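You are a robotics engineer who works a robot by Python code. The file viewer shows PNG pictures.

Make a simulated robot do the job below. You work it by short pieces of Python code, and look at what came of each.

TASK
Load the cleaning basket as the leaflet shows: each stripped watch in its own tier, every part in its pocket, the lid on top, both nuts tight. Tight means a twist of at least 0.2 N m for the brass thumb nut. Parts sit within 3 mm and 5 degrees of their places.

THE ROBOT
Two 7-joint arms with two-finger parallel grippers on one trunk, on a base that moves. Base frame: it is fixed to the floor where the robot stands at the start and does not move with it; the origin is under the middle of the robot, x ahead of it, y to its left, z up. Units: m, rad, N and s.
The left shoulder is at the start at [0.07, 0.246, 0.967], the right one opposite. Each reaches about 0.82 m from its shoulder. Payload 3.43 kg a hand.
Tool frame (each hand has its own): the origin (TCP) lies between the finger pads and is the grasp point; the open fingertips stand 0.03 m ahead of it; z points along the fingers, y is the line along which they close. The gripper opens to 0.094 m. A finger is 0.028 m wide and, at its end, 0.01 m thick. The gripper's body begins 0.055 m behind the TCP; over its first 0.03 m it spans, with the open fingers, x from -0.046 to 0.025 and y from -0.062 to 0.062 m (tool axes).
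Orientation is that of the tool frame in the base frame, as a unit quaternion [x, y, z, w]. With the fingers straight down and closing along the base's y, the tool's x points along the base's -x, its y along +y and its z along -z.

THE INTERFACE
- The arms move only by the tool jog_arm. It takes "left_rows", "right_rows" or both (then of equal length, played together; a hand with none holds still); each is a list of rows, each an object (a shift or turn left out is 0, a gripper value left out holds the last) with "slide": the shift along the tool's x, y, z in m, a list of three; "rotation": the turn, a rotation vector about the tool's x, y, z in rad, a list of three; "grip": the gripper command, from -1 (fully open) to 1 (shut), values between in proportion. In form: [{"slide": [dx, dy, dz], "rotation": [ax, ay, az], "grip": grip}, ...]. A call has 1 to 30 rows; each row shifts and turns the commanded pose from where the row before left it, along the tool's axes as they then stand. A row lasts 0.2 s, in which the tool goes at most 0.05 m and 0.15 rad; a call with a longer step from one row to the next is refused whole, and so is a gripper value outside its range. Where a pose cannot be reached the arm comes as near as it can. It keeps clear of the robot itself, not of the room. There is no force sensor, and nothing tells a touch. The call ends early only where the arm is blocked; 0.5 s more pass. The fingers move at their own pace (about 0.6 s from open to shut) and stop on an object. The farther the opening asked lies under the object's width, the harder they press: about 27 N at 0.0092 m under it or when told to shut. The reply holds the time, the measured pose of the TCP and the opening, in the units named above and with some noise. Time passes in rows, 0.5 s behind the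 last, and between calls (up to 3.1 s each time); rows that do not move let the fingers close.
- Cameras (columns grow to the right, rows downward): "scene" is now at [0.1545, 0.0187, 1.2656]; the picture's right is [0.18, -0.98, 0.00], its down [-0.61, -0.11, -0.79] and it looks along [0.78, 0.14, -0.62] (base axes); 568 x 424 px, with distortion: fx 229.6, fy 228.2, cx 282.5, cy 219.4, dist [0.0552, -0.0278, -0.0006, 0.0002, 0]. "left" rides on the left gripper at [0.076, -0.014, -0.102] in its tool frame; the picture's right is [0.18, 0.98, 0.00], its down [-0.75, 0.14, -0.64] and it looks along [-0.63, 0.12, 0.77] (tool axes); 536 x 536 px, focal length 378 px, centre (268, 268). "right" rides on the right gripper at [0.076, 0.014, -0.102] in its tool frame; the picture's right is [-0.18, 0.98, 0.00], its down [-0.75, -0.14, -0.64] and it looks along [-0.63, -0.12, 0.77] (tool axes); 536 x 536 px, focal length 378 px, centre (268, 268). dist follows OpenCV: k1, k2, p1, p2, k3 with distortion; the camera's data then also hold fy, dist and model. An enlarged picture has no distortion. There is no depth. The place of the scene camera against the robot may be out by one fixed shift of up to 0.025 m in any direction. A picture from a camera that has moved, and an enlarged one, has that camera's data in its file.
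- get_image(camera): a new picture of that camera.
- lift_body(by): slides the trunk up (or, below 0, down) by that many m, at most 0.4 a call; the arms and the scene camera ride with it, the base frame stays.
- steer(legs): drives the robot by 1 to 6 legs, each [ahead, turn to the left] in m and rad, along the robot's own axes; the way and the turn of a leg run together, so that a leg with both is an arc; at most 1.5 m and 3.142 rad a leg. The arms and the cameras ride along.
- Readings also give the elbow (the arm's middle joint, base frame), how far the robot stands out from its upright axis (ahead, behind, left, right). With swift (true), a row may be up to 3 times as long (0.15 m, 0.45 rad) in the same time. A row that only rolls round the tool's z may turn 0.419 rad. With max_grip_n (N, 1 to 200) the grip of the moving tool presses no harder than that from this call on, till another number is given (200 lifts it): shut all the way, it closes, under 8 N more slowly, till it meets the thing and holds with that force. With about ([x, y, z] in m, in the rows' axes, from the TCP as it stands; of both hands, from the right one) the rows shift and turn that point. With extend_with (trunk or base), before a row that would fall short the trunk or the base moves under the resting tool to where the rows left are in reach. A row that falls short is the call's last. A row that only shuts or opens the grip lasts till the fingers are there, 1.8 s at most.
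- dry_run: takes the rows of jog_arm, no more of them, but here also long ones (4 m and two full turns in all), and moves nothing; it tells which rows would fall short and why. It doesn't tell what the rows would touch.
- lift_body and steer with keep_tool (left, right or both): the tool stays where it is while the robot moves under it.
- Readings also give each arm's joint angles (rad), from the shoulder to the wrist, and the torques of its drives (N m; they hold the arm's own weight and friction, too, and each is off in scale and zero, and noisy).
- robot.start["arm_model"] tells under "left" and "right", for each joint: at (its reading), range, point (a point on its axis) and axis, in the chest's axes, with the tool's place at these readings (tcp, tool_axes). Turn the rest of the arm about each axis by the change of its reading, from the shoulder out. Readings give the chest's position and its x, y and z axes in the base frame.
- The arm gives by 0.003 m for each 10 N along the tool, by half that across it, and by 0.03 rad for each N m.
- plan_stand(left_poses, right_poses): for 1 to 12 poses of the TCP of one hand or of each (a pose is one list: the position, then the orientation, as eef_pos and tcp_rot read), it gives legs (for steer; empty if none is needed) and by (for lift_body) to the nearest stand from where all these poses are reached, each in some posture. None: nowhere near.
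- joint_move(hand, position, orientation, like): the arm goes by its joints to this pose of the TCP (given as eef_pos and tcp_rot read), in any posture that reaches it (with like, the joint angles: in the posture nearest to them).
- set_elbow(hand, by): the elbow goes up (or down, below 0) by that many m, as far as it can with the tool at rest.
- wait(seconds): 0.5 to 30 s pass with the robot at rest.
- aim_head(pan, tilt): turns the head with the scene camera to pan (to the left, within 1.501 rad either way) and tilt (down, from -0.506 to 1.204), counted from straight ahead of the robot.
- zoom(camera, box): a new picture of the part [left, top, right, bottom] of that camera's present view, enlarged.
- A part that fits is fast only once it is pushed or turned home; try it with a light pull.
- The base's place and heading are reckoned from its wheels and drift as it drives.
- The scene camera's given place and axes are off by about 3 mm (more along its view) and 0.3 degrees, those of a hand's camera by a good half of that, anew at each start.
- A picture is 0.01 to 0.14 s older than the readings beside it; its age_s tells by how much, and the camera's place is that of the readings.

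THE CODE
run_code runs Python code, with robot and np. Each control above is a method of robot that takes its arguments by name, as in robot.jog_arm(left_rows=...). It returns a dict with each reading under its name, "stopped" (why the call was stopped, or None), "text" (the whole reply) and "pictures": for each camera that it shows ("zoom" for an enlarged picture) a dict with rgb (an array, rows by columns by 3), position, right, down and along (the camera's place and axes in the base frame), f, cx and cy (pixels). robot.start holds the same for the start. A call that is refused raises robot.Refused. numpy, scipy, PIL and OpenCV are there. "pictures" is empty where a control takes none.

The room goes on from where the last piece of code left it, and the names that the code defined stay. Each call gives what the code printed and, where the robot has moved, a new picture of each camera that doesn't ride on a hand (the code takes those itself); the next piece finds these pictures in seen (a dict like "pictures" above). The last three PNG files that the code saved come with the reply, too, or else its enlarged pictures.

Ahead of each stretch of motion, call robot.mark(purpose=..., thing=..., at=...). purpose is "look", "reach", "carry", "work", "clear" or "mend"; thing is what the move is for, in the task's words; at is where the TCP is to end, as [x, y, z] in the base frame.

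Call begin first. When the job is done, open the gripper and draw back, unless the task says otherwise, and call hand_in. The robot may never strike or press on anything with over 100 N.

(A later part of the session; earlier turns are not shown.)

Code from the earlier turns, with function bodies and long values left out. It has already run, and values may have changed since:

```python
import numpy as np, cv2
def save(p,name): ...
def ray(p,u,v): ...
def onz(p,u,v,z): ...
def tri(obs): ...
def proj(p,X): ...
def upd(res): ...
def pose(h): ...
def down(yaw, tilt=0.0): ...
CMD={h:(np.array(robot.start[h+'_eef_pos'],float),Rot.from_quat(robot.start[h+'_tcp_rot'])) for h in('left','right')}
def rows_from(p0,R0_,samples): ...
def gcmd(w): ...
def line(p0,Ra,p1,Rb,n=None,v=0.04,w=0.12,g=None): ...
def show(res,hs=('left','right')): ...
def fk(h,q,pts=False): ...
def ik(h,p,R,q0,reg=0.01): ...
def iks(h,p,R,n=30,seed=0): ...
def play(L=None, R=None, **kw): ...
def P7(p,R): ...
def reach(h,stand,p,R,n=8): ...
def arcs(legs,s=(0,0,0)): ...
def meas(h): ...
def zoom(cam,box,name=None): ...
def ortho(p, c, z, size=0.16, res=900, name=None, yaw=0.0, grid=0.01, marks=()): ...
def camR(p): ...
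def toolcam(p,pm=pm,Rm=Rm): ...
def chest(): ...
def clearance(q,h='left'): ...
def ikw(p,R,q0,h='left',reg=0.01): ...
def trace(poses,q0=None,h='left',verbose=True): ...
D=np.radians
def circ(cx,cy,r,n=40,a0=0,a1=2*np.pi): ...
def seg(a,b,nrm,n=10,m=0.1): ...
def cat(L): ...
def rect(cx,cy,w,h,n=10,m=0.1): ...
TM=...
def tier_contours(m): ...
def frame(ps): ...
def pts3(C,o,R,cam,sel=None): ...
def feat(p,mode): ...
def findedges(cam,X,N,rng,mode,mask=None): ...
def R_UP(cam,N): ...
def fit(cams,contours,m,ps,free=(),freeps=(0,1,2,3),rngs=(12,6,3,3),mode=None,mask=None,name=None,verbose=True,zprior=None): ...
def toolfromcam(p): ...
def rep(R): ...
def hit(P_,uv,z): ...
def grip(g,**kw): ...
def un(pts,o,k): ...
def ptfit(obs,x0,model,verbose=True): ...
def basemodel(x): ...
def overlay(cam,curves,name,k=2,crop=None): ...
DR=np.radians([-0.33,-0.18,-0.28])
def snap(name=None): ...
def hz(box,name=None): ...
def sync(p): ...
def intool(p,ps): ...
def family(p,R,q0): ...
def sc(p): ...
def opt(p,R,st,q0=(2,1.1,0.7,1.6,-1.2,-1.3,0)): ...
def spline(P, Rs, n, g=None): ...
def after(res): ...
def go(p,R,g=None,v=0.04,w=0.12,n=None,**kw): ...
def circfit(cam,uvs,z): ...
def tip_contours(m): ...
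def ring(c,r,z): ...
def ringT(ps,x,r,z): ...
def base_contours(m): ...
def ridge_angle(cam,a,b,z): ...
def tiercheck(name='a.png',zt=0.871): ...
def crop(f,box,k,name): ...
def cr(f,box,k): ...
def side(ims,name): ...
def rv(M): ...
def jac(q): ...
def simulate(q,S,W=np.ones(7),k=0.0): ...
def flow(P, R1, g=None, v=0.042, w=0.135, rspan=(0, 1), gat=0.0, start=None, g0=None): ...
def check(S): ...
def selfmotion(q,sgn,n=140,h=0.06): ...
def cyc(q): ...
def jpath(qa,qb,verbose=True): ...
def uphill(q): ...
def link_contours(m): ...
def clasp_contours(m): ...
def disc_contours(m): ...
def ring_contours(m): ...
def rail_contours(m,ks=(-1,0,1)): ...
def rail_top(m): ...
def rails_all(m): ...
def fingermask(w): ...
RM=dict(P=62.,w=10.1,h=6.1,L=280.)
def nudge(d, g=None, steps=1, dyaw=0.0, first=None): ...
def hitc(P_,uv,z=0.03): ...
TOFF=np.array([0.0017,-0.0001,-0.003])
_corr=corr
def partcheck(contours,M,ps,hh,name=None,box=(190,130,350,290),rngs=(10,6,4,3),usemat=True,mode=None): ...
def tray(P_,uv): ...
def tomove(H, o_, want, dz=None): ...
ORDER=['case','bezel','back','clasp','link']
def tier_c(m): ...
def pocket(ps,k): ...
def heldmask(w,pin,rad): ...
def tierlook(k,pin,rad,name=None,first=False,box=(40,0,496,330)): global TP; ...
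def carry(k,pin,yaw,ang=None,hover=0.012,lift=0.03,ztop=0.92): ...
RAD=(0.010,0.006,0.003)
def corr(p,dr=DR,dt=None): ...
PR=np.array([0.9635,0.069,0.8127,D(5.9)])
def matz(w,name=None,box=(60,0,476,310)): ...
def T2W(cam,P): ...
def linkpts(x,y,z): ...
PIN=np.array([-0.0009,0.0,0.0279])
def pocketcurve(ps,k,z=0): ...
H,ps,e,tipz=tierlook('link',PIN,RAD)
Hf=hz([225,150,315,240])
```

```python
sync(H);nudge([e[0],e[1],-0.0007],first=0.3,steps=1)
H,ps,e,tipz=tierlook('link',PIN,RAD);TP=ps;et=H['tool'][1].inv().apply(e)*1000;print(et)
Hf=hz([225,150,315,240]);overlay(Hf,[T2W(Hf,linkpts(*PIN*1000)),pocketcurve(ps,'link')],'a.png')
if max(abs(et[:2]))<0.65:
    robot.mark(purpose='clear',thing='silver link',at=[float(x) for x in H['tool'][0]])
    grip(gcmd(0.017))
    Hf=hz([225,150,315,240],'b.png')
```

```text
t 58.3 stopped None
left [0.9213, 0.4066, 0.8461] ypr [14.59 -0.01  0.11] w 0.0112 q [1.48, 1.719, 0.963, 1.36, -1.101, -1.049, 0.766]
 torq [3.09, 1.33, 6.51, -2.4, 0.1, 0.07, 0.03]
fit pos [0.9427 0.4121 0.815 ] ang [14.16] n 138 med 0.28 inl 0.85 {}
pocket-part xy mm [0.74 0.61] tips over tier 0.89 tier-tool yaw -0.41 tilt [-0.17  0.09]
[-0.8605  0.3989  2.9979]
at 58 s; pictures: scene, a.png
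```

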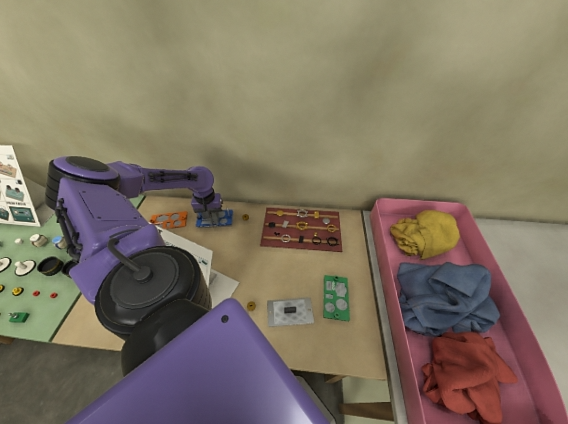

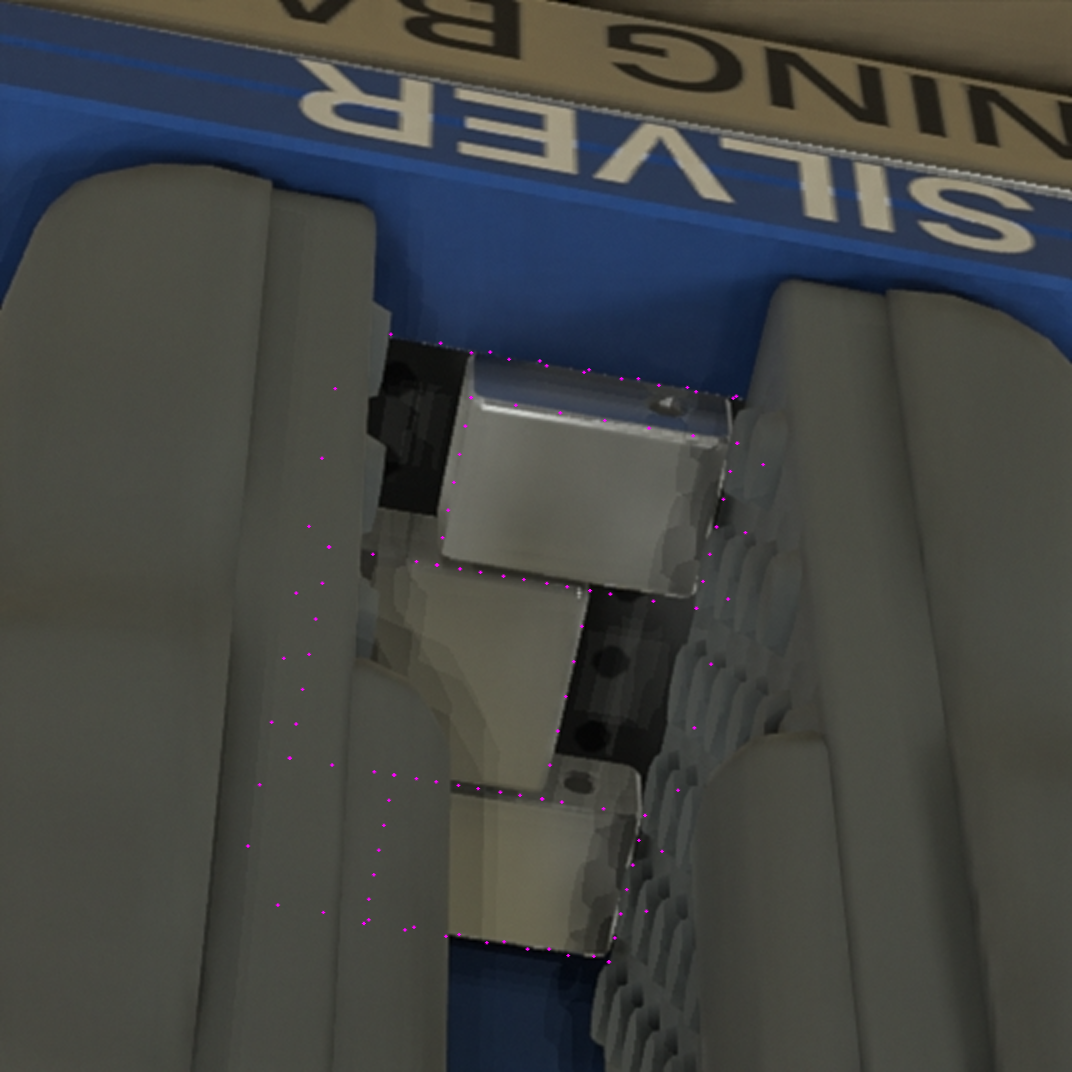

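```python
sync(H);nudge([0,0,0.0017],steps=1)
H,ps,e,tipz=tierlook('link',PIN,RAD);TP=ps;et=H['tool'][1].inv().apply(e)*1000;print(et)
Hf=hz([225,150,315,240]);overlay(Hf,[T2W(Hf,linkpts(*PIN*1000)),pocketcurve(ps,'link')],'a.png')
```

```text
t 58.7 stopped None
left [0.9217, 0.4078, 0.8468] ypr [14.59  0.1   0.13] w 0.0112 q [1.482, 1.723, 0.965, 1.36, -1.103, -1.051, 0.766]
 torq [4.17, 2.17, 8.03, -2.2, 0.0, -0.07, 0.06]
fit pos [0.9427 0.4128 0.8162] ang [14.05] n 135 med 0.26 inl 0.88 {}
pocket-part xy mm [ 0.78 -0.17] tips over tier 0.97 tier-tool yaw -0.50 tilt [-0.15  0.23]
[-0.7062 -0.3743  3.0699]
at 59 s; pictures: scene, a.png
```

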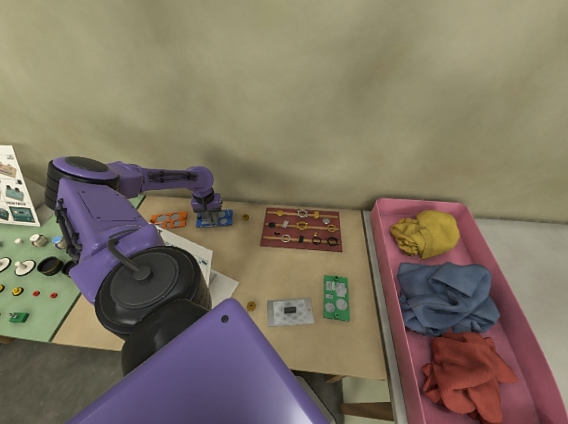

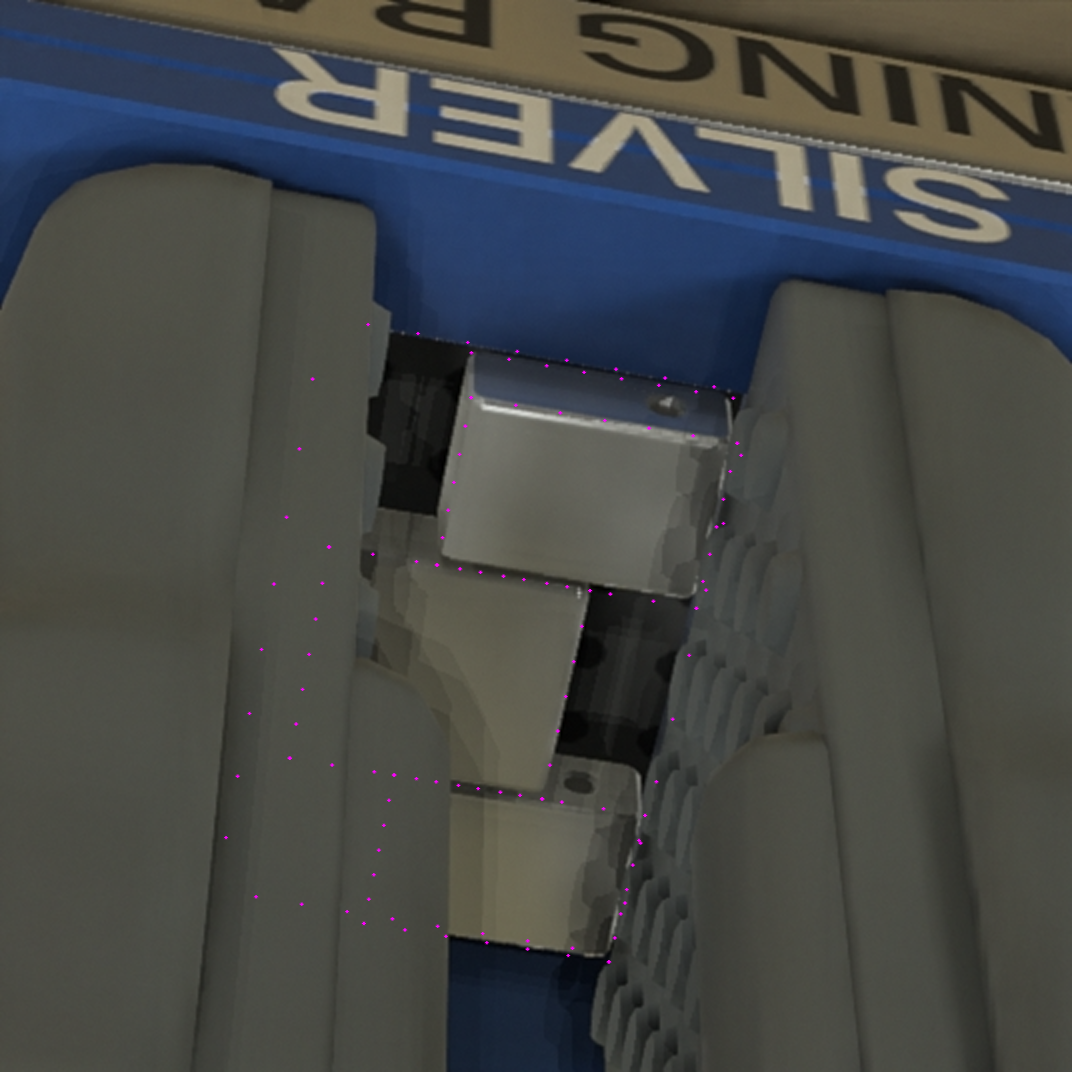

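```python
sync(H);d=H['tool'][1].apply([-0.0010,-0.0001,0]);d[2]=0.0002;nudge(d,steps=1)
H,ps,e,tipz=tierlook('link',PIN,RAD);TP=ps;et=H['tool'][1].inv().apply(e)*1000;print(et)
Hf=hz([225,150,315,240]);overlay(Hf,[T2W(Hf,linkpts(*PIN*1000)),pocketcurve(ps,'link')],'a.png')
```

```text
t 59.3 stopped None
left [0.923, 0.4058, 0.8477] ypr [14.59 -0.03  0.23] w 0.0112 q [1.482, 1.721, 0.969, 1.358, -1.101, -1.056, 0.768]
 torq [3.73, 1.4, 8.15, -2.7, 0.09, -0.11, 0.02]
fit pos [0.9424 0.4129 0.8164] ang [14.06] n 148 med 0.28 inl 0.89 {}
pocket-part xy mm [-0.43  0.34] tips over tier 2.17 tier-tool yaw -0.49 tilt [-0.18  0.26]
[0.3414 0.4212 4.2731]
at 59 s; pictures: scene, a.png
```

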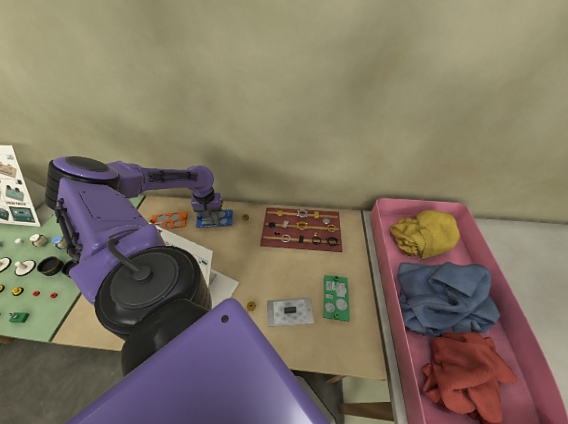

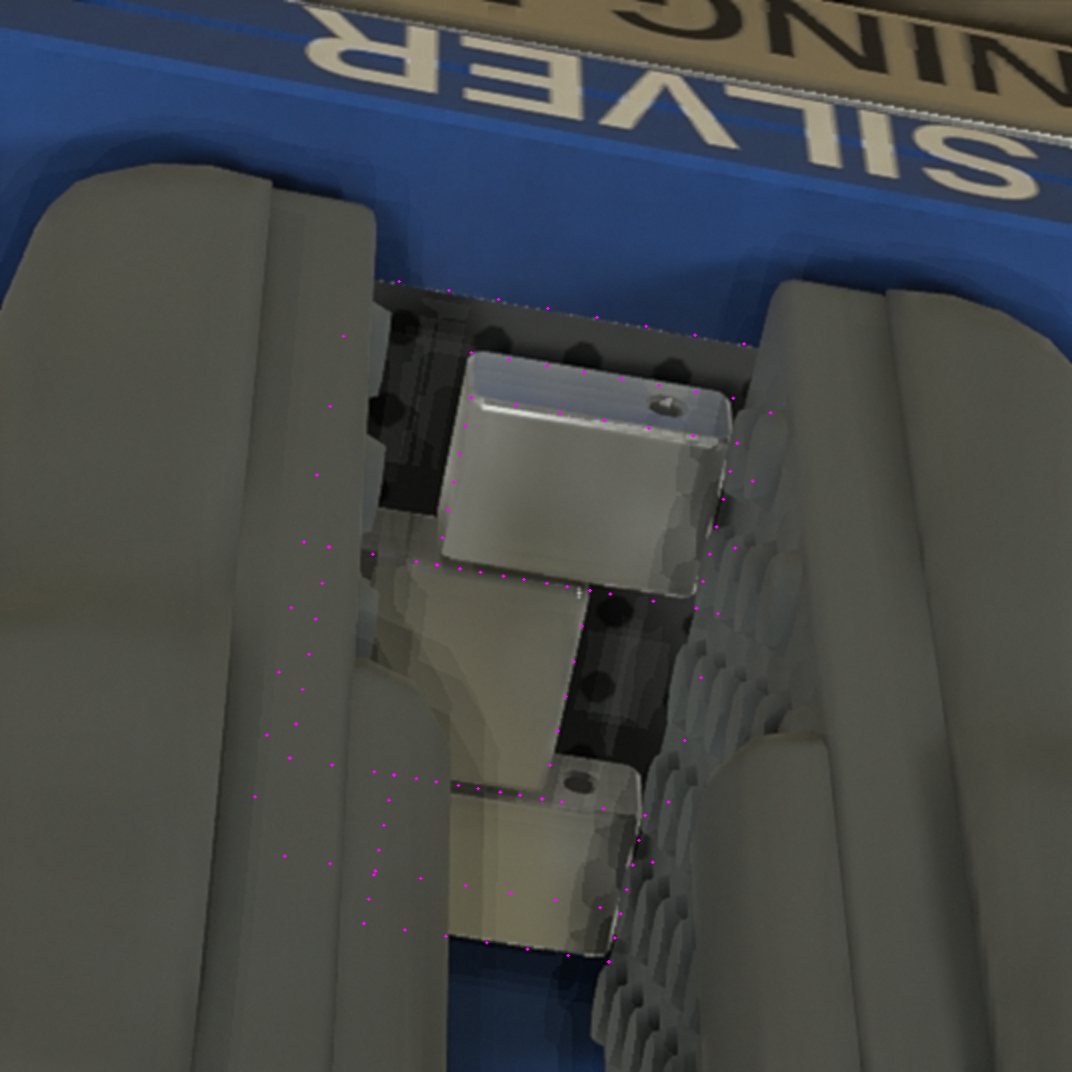

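```python
sync(H);nudge([0,0,-0.0021],steps=1)
H,ps,e,tipz=tierlook('link',PIN,RAD);TP=ps;et=H['tool'][1].inv().apply(e)*1000;print(et)
Hf=hz([225,150,315,240]);overlay(Hf,[T2W(Hf,linkpts(*PIN*1000)),pocketcurve(ps,'link')],'a.png')
if max(abs(et[:2]))<0.75:
    robot.mark(purpose='clear',thing='silver link',at=[float(x) for x in H['tool'][0]])
    grip(gcmd(0.017))
    Hf=hz([225,150,315,240],'b.png')
```

```text
t 59.8 stopped None
left [0.9224, 0.4061, 0.8468] ypr [14.59  0.1   0.13] w 0.0112 q [1.482, 1.714, 0.962, 1.353, -1.096, -1.051, 0.763]
 torq [3.05, 1.07, 6.9, -2.51, 0.14, 0.05, -0.03]
fit pos [0.9427 0.4126 0.8151] ang [14.1] n 145 med 0.27 inl 0.87 {}
pocket-part xy mm [-0.67  0.44] tips over tier 0.91 tier-tool yaw -0.41 tilt [-0.1   0.13]
[0.5434 0.5836 3.0153]
t 60.8 stopped None
left [0.9221, 0.4061, 0.8468] ypr [14.59 -0.01  0.11] w 0.0171 q [1.482, 1.714, 0.962, 1.351, -1.094, -1.049, 0.761]
at 61 s; pictures: scene, a.png, b.png
```

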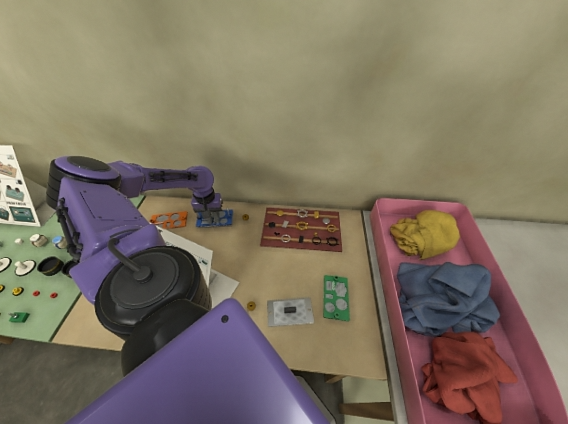

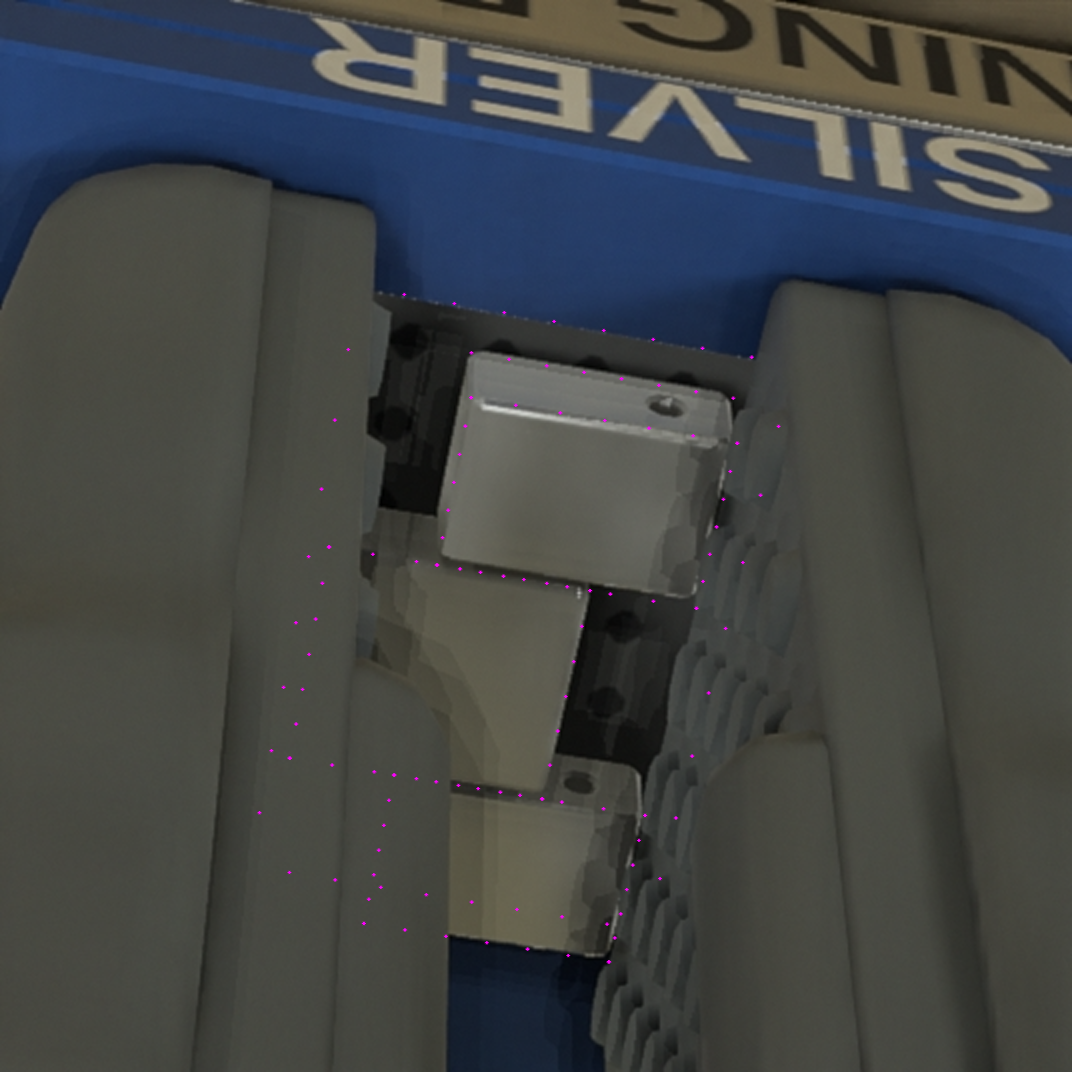

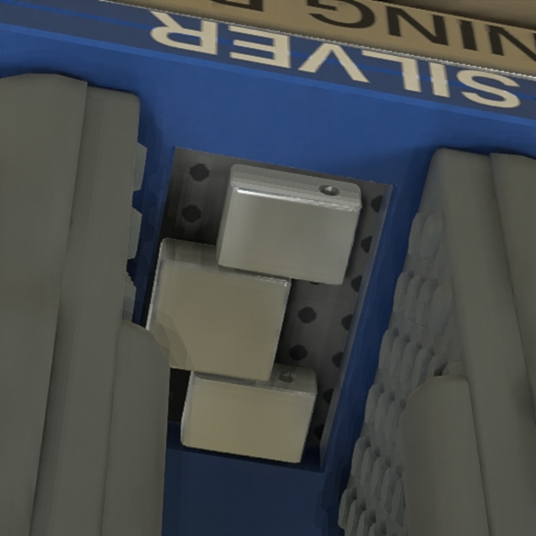

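```python
FILLED=['link'];ZM=0.8066
def fetch(xy,yaw,w,off=0.0,hover=0.020,ang=None,ztop=0.915,w0=None):
    p0,Ra=CMD['left'];R1=down(D(yaw));tg=np.r_[xy,ZM+0.03+hover]-R1.apply([off,0,0])
    dv=(tg-p0)*[1,1,0];dv/=np.linalg.norm(dv);mid=(p0+tg)/2;mid[2]=ztop;mid[0]=min(mid[0],0.965)
    S=flow([np.r_[p0[:2],max(p0[2]+0.02,ztop-0.02)],np.r_[(p0+dv*0.025)[:2],ztop],mid,np.r_[(tg-dv*0.035)[:2],tg[2]+0.03],tg+[0,0,0.008],tg],R1 if ang is None else (R1,D(ang)),g=gcmd(w),rspan=(0.16,0.92),gat=0.22)
    return S,tg
BACK=dict(r=14.,h=2.)
sync(Hf);S,tg=fetch([1.0135,-0.0215],16,0.035,off=-0.006)
if check(S):
    robot.mark(purpose='reach',thing='silver case back',at=[float(tg[0]),float(tg[1]),0.8366])
    after(play(S))
    H=snap('a.png');Hz=hz([190,110,350,270],'b.png');zoom('scene',[168,185,262,255],'c.png')
```

```text
sim q [ 1.339  0.66   1.254  0.816 -1.016 -1.311  1.448] min clear 0.105 elbow [0.777 0.174 1.19 ] rows 15
every row is in reach
t 64.3 stopped None
left [1.0064, -0.0215, 0.8582] ypr [15.98  0.27 -0.31] w 0.0353 q [1.337, 0.686, 1.276, 0.853, -1.033, -1.319, 1.463]
 torq [14.84, 1.79, 6.36, -1.97, 0.01, 0.05, -0.01] elbow [0.7756, 0.1818, 1.1883] leaflet clear [0.2  0.16 0.18 0.24 0.43 0.41]
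at 64 s; pictures: scene, a.png, b.png, c.png
```

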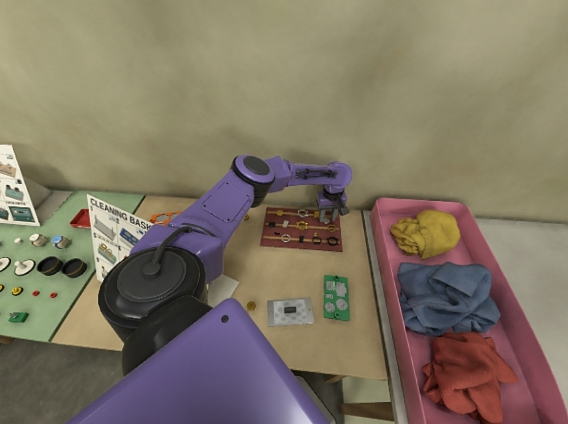

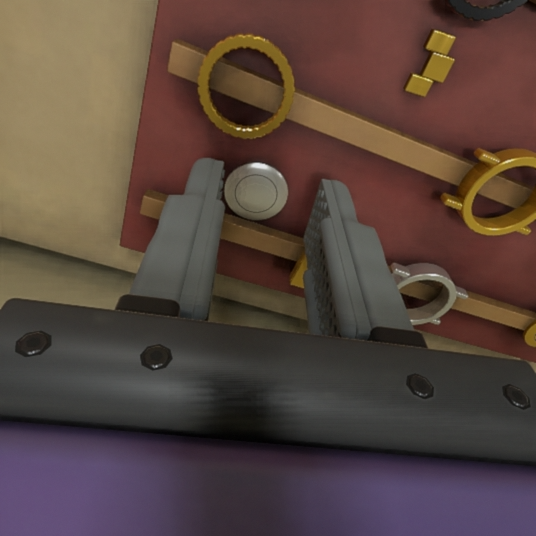

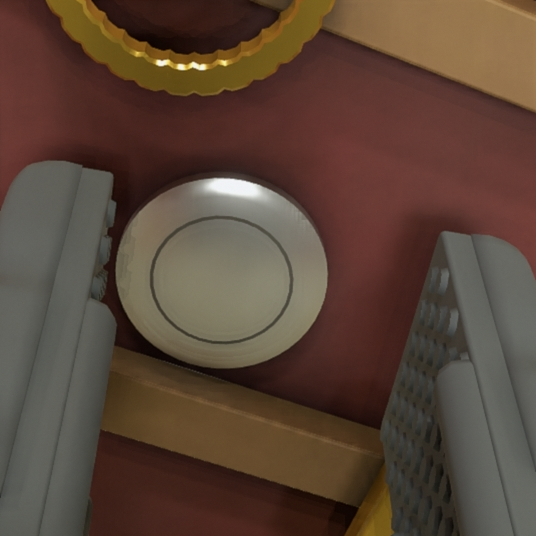

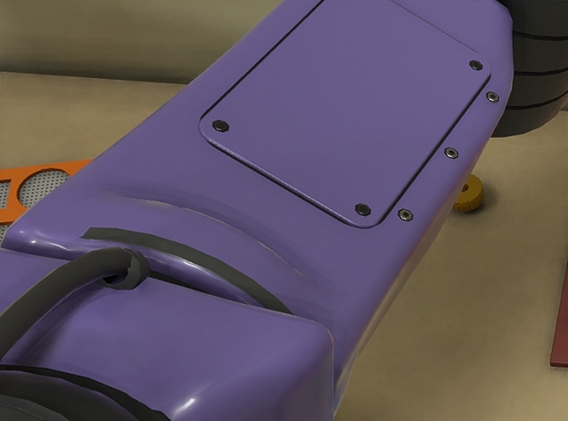

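```python
c=onz(Hz,222,270,ZM+0.0015)
H,psb,o_=partcheck(disc_contours,dict(r=14.,h=1.5),np.r_[c,0],0.0015,'a.png',box=(190,110,350,270),rngs=(10,6,4,3))
_,m=fit([Hz],disc_contours,dict(r=14.,h=1.5),psb,free=['r','h'],freeps=(0,1),rngs=(4,3),mask=fingermask(0.035))
t,R=H['tool']
print('bezel far edge',R.inv().apply(onz(Hz,200,96,ZM+0.010)-psb[:3]))
print('rail',R.inv().apply(onz(Hz,120,348,ZM)-psb[:3]),R.inv().apply(onz(Hz,375,430,ZM)-psb[:3]))
print('clasp',R.inv().apply(onz(Hz,384,458,ZM+0.006)-psb[:3]))
```

```text
fit pos [0.9624 0.069  0.8129] ang [6.07] n 181 med 0.25 inl 0.86 {}
fit pos [ 1.014  -0.0246  0.8085] ang [-0.1] n 50 med 0.56 inl 0.72 {}
in tool mm [-8.22 -3.19 50.5 ] rel yaw -16.11 tool [ 1.0053 -0.0236  0.859 ] [16.01  0.22 -0.16]
fit pos [ 1.0136 -0.0248  0.8085] ang [-0.1] n 48 med 0.14 inl 0.96 {'r': np.float64(14.17), 'h': np.float64(0.15)}
bezel far edge [ 0.0272 -0.0069 -0.008 ]
rail [-0.0141 -0.012   0.0018] [-0.0211  0.0265  0.0017]
clasp [-0.0215  0.0275 -0.0043]
at 64 s; pictures: a.png
```

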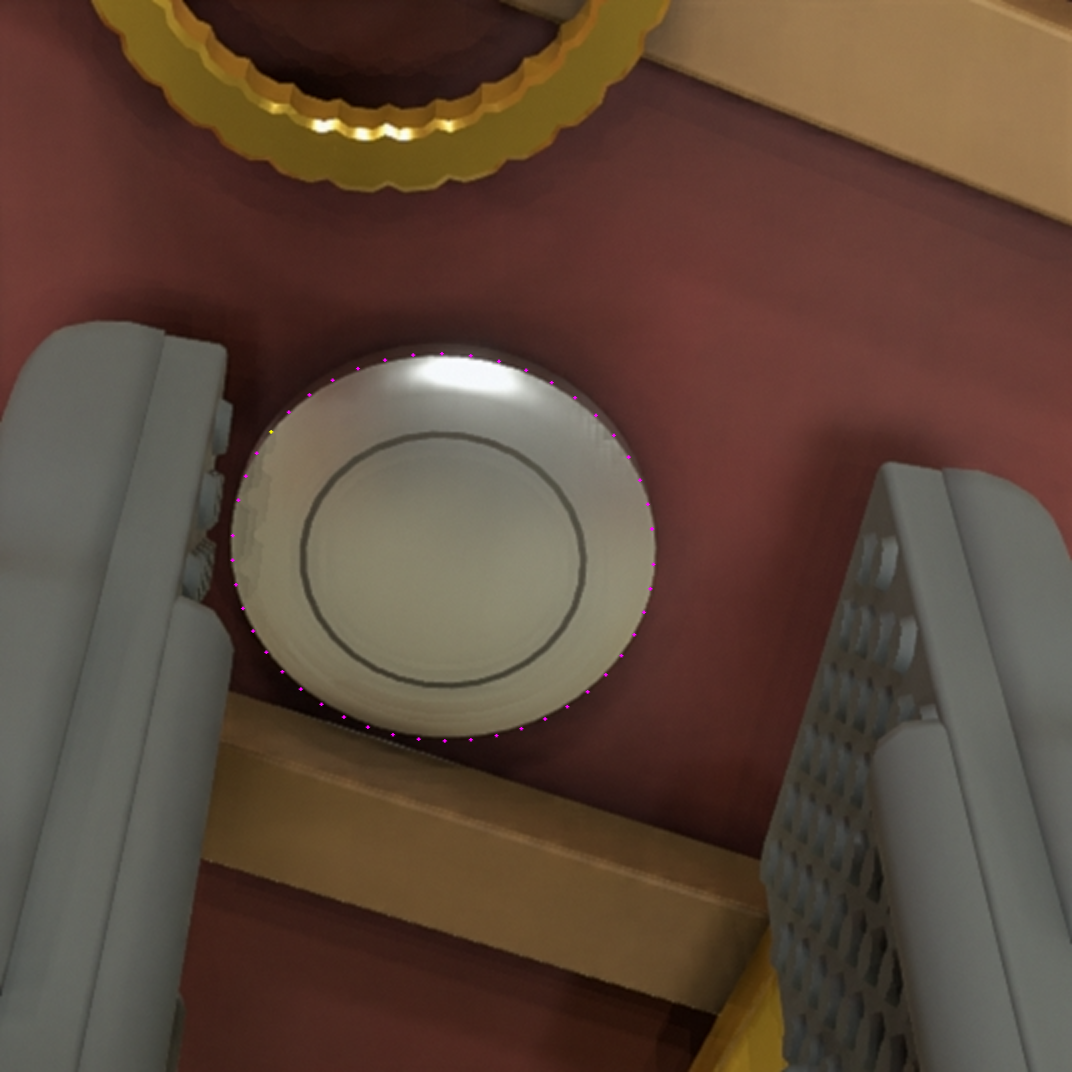

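```python
BACK=dict(r=14.1,h=0.)
def descend(H,ps,o_,contours,M,hh,want,zfinal,mid,margin,box,usemat=True,mode=None,gclose=1.0,names=('a.png','b.png'),**kw):
    # want: xy of the part in the tool; zfinal/mid: tool z of its top at the end / at the check
    if mid is not None:
        sync(H);nudge(tomove(H,o_,[want[0],want[1],mid]),first=0.55,steps=1)
        H,ps,o_=partcheck(contours,M,ps,hh,None,box=box,usemat=usemat,mode=mode)
        if abs(o_[1]-want[1])>margin+0.0015: print('too far off');return H,ps,o_,False
    sync(H);d=tomove(H,o_,[want[0],want[1],zfinal]);nudge(d,first=0.25 if abs(o_[1]-want[1])<margin else 0.0,steps=1 if abs(d[2])<0.012 else 2)
    H,ps,o_=partcheck(contours,M,ps,hh,names[0],box=box,usemat=usemat,mode=mode)
    if abs(o_[1])>margin+0.001 or o_[2]>zfinal+0.0016: print('not closing');return H,ps,o_,False
    grip(gclose,**kw)
    t,R=H['tool'];H,ps,o_=partcheck(contours,M,np.r_[ps[:3]+R.apply([0,-o_[1],0]),ps[3]],hh,names[1],box=box,usemat=usemat,mode=mode)
    return H,ps,o_,True
H,psb,o_=partcheck(disc_contours,BACK,psb,0.002,None,box=(175,130,355,310))
H,psb,o_,ok=descend(H,psb,o_,disc_contours,BACK,0.002,[-0.0062,0],0.0272,0.0345,0.0015,(175,130,355,310))
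```

```text
fit pos [0.9624 0.069  0.813 ] ang [6.08] n 181 med 0.29 inl 0.86 {}
fit pos [ 1.0133 -0.0249  0.809 ] ang [-0.09] n 48 med 0.37 inl 0.96 {}
in tool mm [-7.52 -3.28 49.92] rel yaw -16.10 tool [ 1.0053 -0.0236  0.859 ] [16.01  0.22 -0.16]
t 65.4 stopped None
left [1.0089, -0.0243, 0.8417] ypr [15.98  0.29 -0.42] w 0.0353 q [1.3, 0.634, 1.278, 0.764, -1.019, -1.293, 1.414]
 torq [14.98, 2.32, 5.89, -1.89, 0.0, 0.08, 0.01]
fit pos [0.9625 0.069  0.8123] ang [5.98] n 159 med 0.20 inl 0.90 {}
fit pos [ 1.0131 -0.0239  0.8083] ang [0.] n 50 med 0.35 inl 0.92 {}
in tool mm [-5.86 -0.09 33.92] rel yaw -15.89 tool [ 1.0075 -0.0252  0.8422] [15.89  0.12 -0.31]
t 66.2 stopped None
left [1.0085, -0.0247, 0.8362] ypr [15.98  0.18 -0.44] w 0.0353 q [1.286, 0.616, 1.276, 0.733, -1.014, -1.283, 1.396]
 torq [14.18, 1.92, 5.38, -2.54, 0.0, 0.08, -0.02]
fit pos [0.9626 0.069  0.8124] ang [5.98] n 154 med 0.27 inl 0.92 {}
fit pos [ 1.0132 -0.0239  0.8084] ang [-0.01] n 50 med 0.29 inl 0.96 {}
in tool mm [-5.97  0.07 27.87] rel yaw -15.97 tool [ 1.0076 -0.0255  0.8363] [15.96  0.22 -0.18]
t 66.9 stopped None
left [1.0088, -0.0244, 0.8361] ypr [15.98  0.13 -0.1 ] w 0.0261 q [1.286, 0.614, 1.274, 0.73, -1.014, -1.285, 1.398]
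fit pos [0.9654 0.069  0.8144] ang [5.84] n 152 med 0.22 inl 0.88 {}
fit pos [ 1.0145 -0.0239  0.8104] ang [-0.02] n 20 med 0.31 inl 0.95 {}
in tool mm [-5.11 -0.19 27.51] rel yaw -16.03 tool [ 1.0095 -0.0251  0.8379] [16.01 -0.04 -0.1 ]
at 67 s; pictures: scene, a.png, b.png
```

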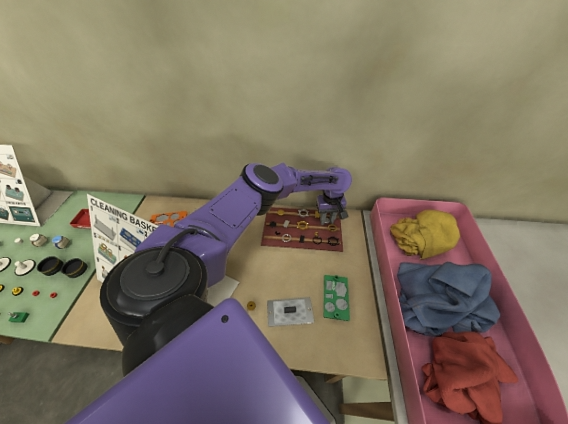

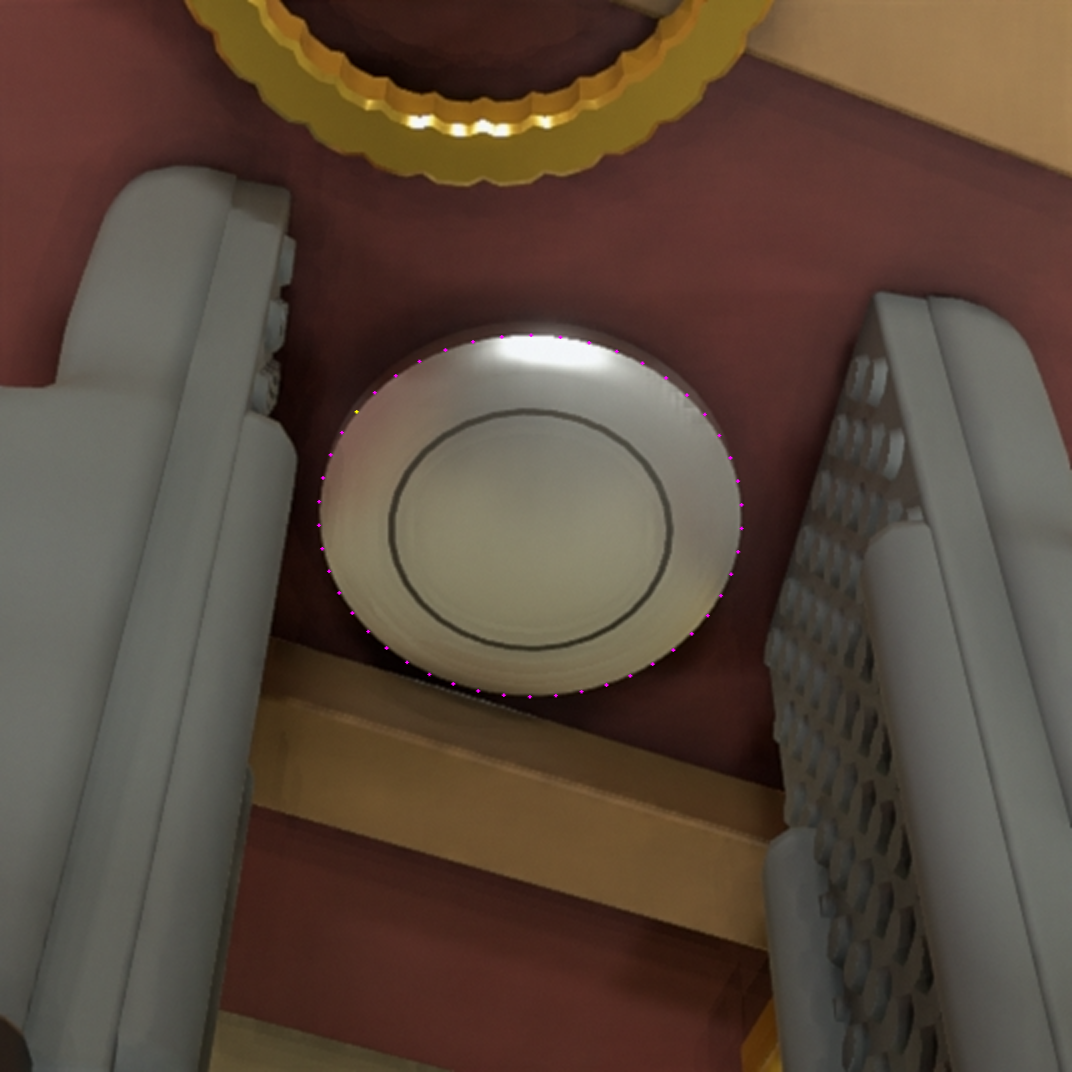

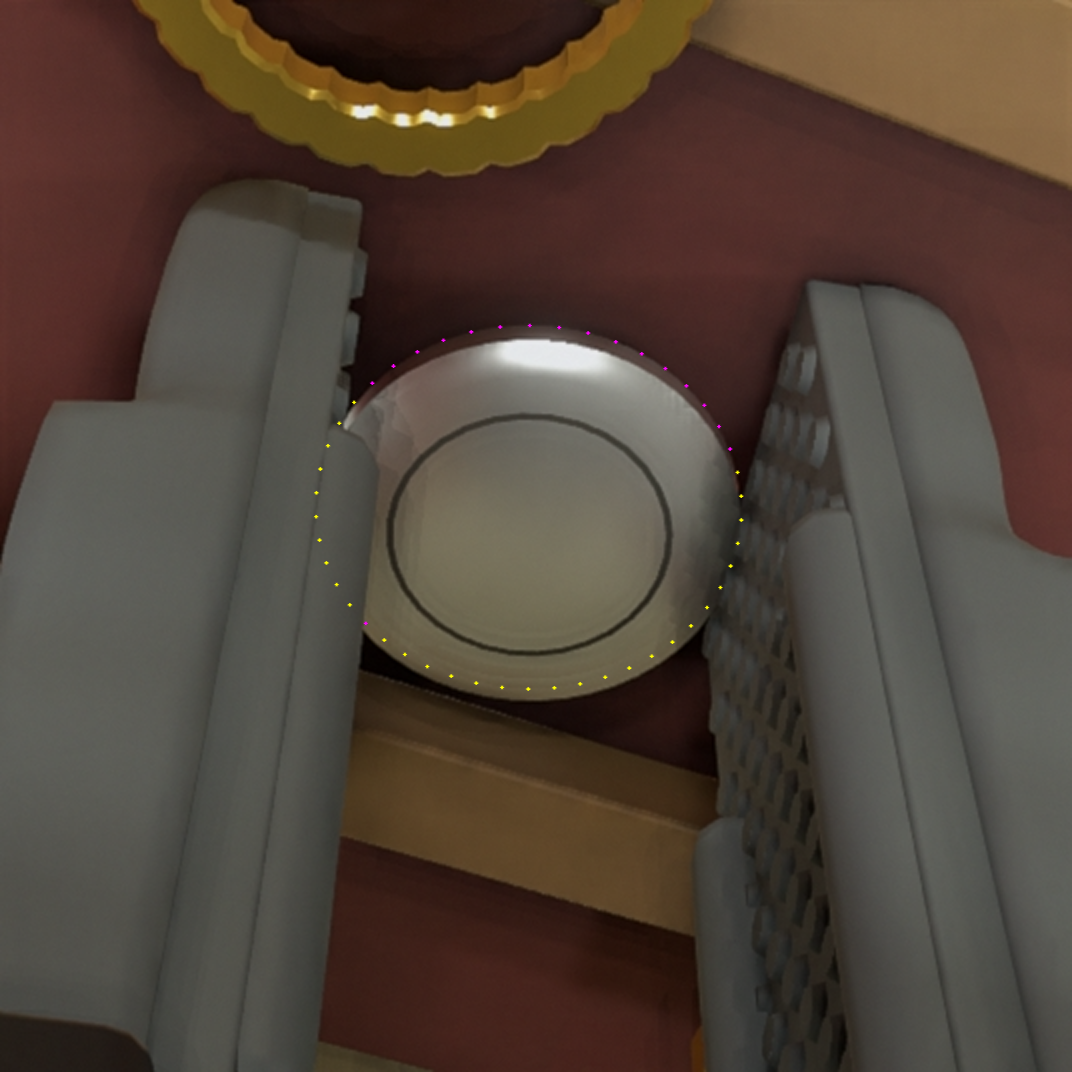

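```python
PIN=np.array([-0.0064,0.0,0.0279]);RAD=(0.014,0.014,0.002)
H=snap();sync(H);S,tg=carry('back',PIN,-62)
if check(S):
    robot.mark(purpose='carry',thing='silver case back',at=[float(tg[0]),float(tg[1]),0.8465])
    after(play(S))
    H,ps,e,tipz=tierlook('back',PIN,RAD,'a.png');TP=ps
    def circT(x,y,z,r): return np.c_[circ(x,y,r,48)[0],np.full(48,z)]
    Hf=hz([195,160,335,300]);overlay(Hf,[T2W(Hf,circT(*PIN*1000,14.1))],'b.png')
```

```text
sim q [ 1.422  1.701  1.068  1.407 -1.128 -1.095 -0.473] min clear 0.112 elbow [0.662 0.434 1.242] rows 16
every row is in reach
t 70.6 stopped None
left [0.9312, 0.3791, 0.8532] ypr [-61.85   0.2   -0.12] w 0.0261 q [1.429, 1.686, 1.049, 1.389, -1.121, -1.087, -0.476]
 torq [3.71, 2.39, 7.64, -2.56, -0.07, 0.03, -0.01] elbow [0.6645, 0.4335, 1.2426] leaflet clear [0.23 0.18 0.12 0.11 0.22 0.2 ]
fit pos [0.9408 0.4147 0.8162] ang [14.39] n 149 med 0.41 inl 0.89 {}
pocket-part xy mm [-1.75  1.77] tips over tier 7.33 tier-tool yaw 76.15 tilt [ 0.2  -0.04]
at 71 s; pictures: scene, a.png, b.png
```

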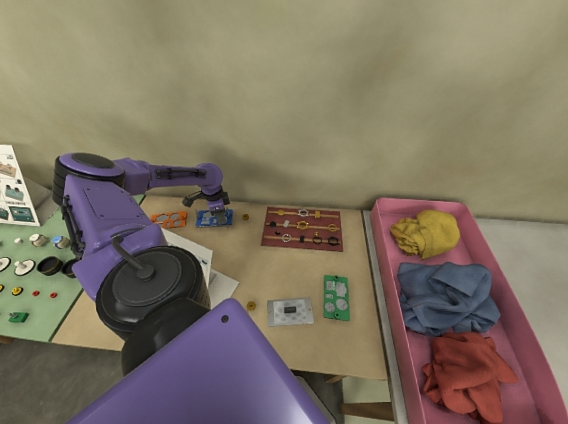

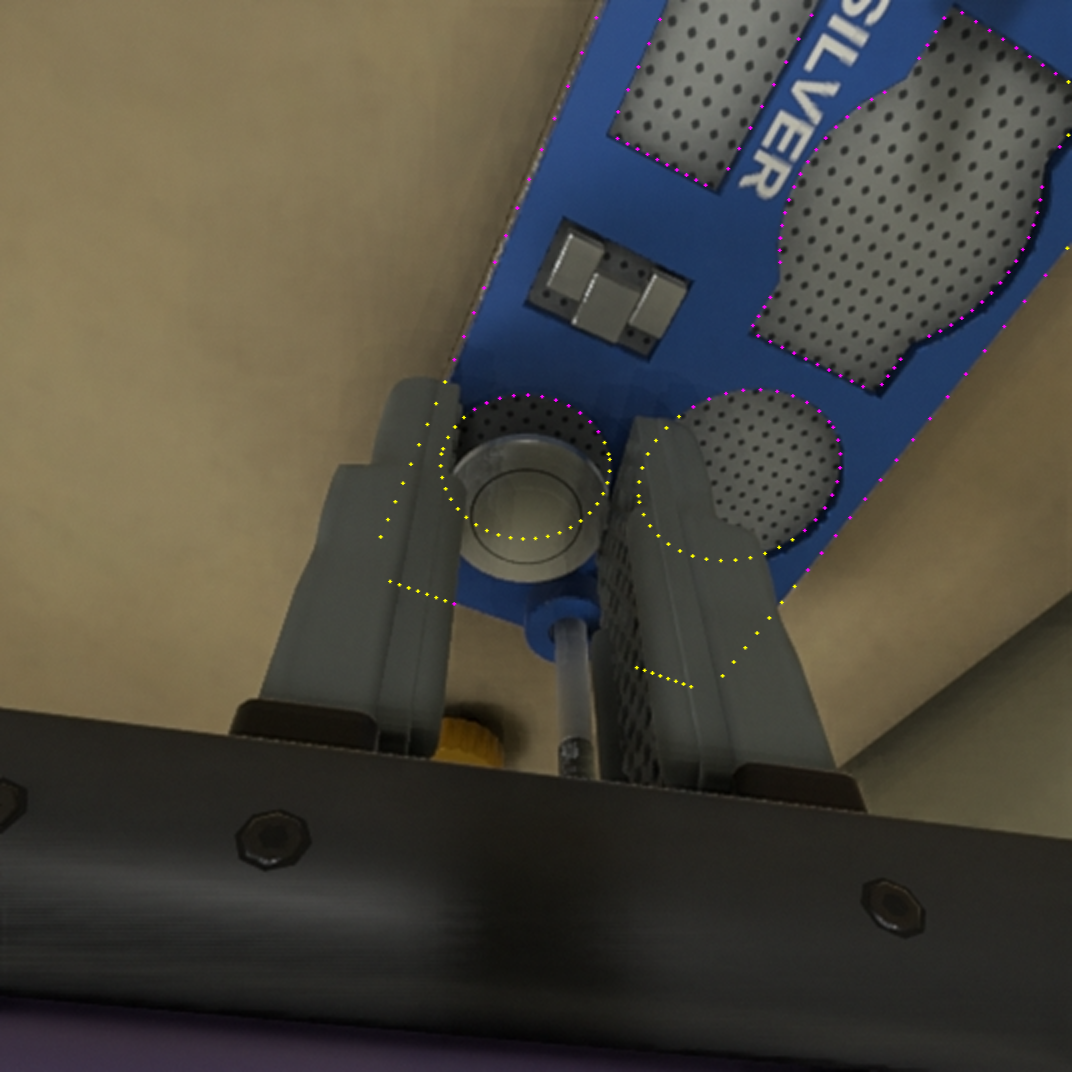

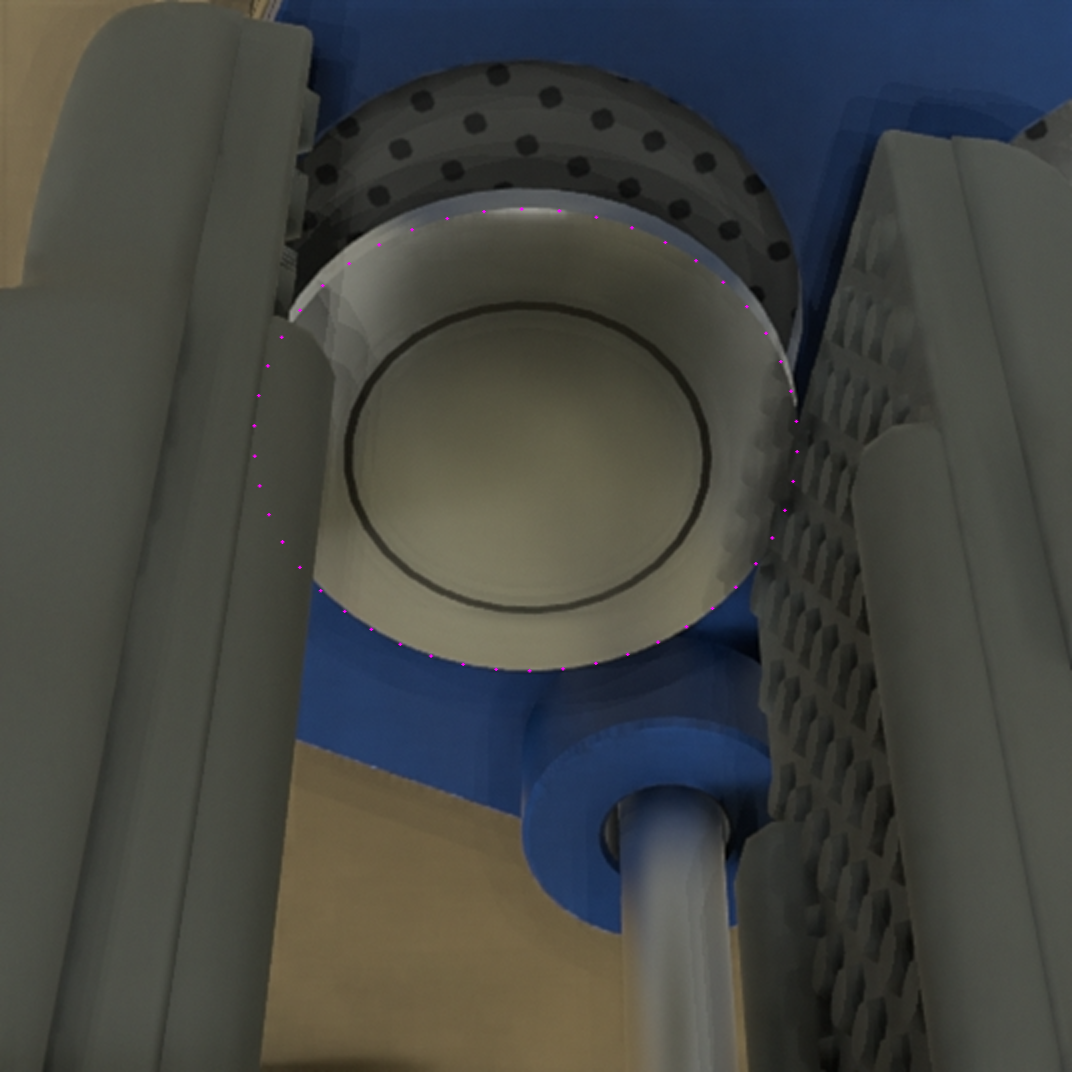

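```python
def servo(k,PIN,RAD,H,e,tipz,zcheck,zend,tol=0.5,nmax=2,box=(40,0,496,330)):
    global TP
    sync(H);d=np.r_[e[:2]*0.9,zcheck-tipz];nudge(d,first=0.5,steps=1);last=d[:2]
    for i in range(nmax+1):
        H,ps,e,tipz=tierlook(k,PIN,RAD,box=box);TP=ps
        if np.linalg.norm(e[:2])<tol/1000 or i==nmax: break
        u=e[:2]/np.linalg.norm(e[:2]);extra=0.0003 if u@last<0 else 0.0
        sync(H);d=np.r_[e[:2]+u*extra,min(0,zcheck-tipz)*0.5];nudge(d,steps=1);last=d[:2]
    if np.linalg.norm(e[:2])>0.0008: print('NOT centred');return H,ps,e,tipz,False
    sync(H);nudge(np.r_[e[:2]*0.5,zend-tipz],steps=1)
    H,ps,e,tipz=tierlook(k,PIN,RAD,box=box);TP=ps;print('in tool',(H['tool'][1].inv().apply(e)*1000).round(2))
    return H,ps,e,tipz,True
PIN=np.array([-0.0067,0.0,0.0283])
H,ps,e,tipz=tierlook('back',PIN,RAD)
H,ps,e,tipz,ok=servo('back',PIN,RAD,H,e,tipz,0.003,0.0006)
Hf=hz([195,160,335,300]);overlay(Hf,[T2W(Hf,circT(*PIN*1000,14.1)),pocketcurve(ps,'back')],'a.png')
```

```text
fit pos [0.9408 0.4147 0.8162] ang [14.39] n 149 med 0.42 inl 0.89 {}
pocket-part xy mm [-1.89  2.04] tips over tier 7.34 tier-tool yaw 76.15 tilt [ 0.2  -0.04]
t 71.4 stopped None
left [0.9284, 0.3806, 0.8493] ypr [-61.85   0.2   -0.12] w 0.0261 q [1.424, 1.684, 1.038, 1.388, -1.119, -1.07, -0.487]
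 torq [3.59, 2.51, 7.72, -2.48, 0.08, 0.04, -0.01]
fit pos [0.9408 0.4143 0.8155] ang [14.47] n 143 med 0.39 inl 0.87 {}
pocket-part xy mm [ 0.89 -0.21] tips over tier 3.19 tier-tool yaw 76.17 tilt [ 0.06 -0.05]
t 72.2 stopped None
left [0.9299, 0.3802, 0.851] ypr [-61.85   0.2   -0.12] w 0.0261 q [1.426, 1.681, 1.04, 1.384, -1.117, -1.073, -0.485]
 torq [4.08, 2.36, 7.6, -2.45, 0.02, 0.02, -0.03]
fit pos [0.9418 0.4136 0.8157] ang [14.44] n 144 med 0.45 inl 0.89 {}
pocket-part xy mm [-0.53  0.62] tips over tier 3.63 tier-tool yaw 76.15 tilt [ 0.1  -0.07]
t 72.8 stopped None
left [0.9304, 0.3798, 0.8491] ypr [-61.85   0.2   -0.12] w 0.0261 q [1.426, 1.681, 1.038, 1.382, -1.115, -1.072, -0.49]
 torq [3.91, 3.38, 7.67, -2.37, 0.09, 0.01, 0.01]
fit pos [0.9417 0.4148 0.8154] ang [14.43] n 142 med 0.43 inl 0.88 {}
pocket-part xy mm [-0.41 -0.08] tips over tier 3.15 tier-tool yaw 76.19 tilt [0.15 0.02]
t 73.3 stopped None
left [0.9296, 0.3823, 0.8467] ypr [-61.85   0.2   -0.12] w 0.0261 q [1.422, 1.679, 1.031, 1.381, -1.114, -1.061, -0.496]
 torq [3.59, 2.17, 7.66, -2.62, 0.06, 0.06, -0.04]
fit pos [0.9402 0.4139 0.8169] ang [14.55] n 136 med 0.45 inl 0.88 {}
pocket-part xy mm [ 0.69 -1.21] tips over tier 1.19 tier-tool yaw 76.21 tilt [ 0.14 -0.09]
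in tool [-1.4   0.04  2.87]
at 73 s; pictures: scene, a.png
```

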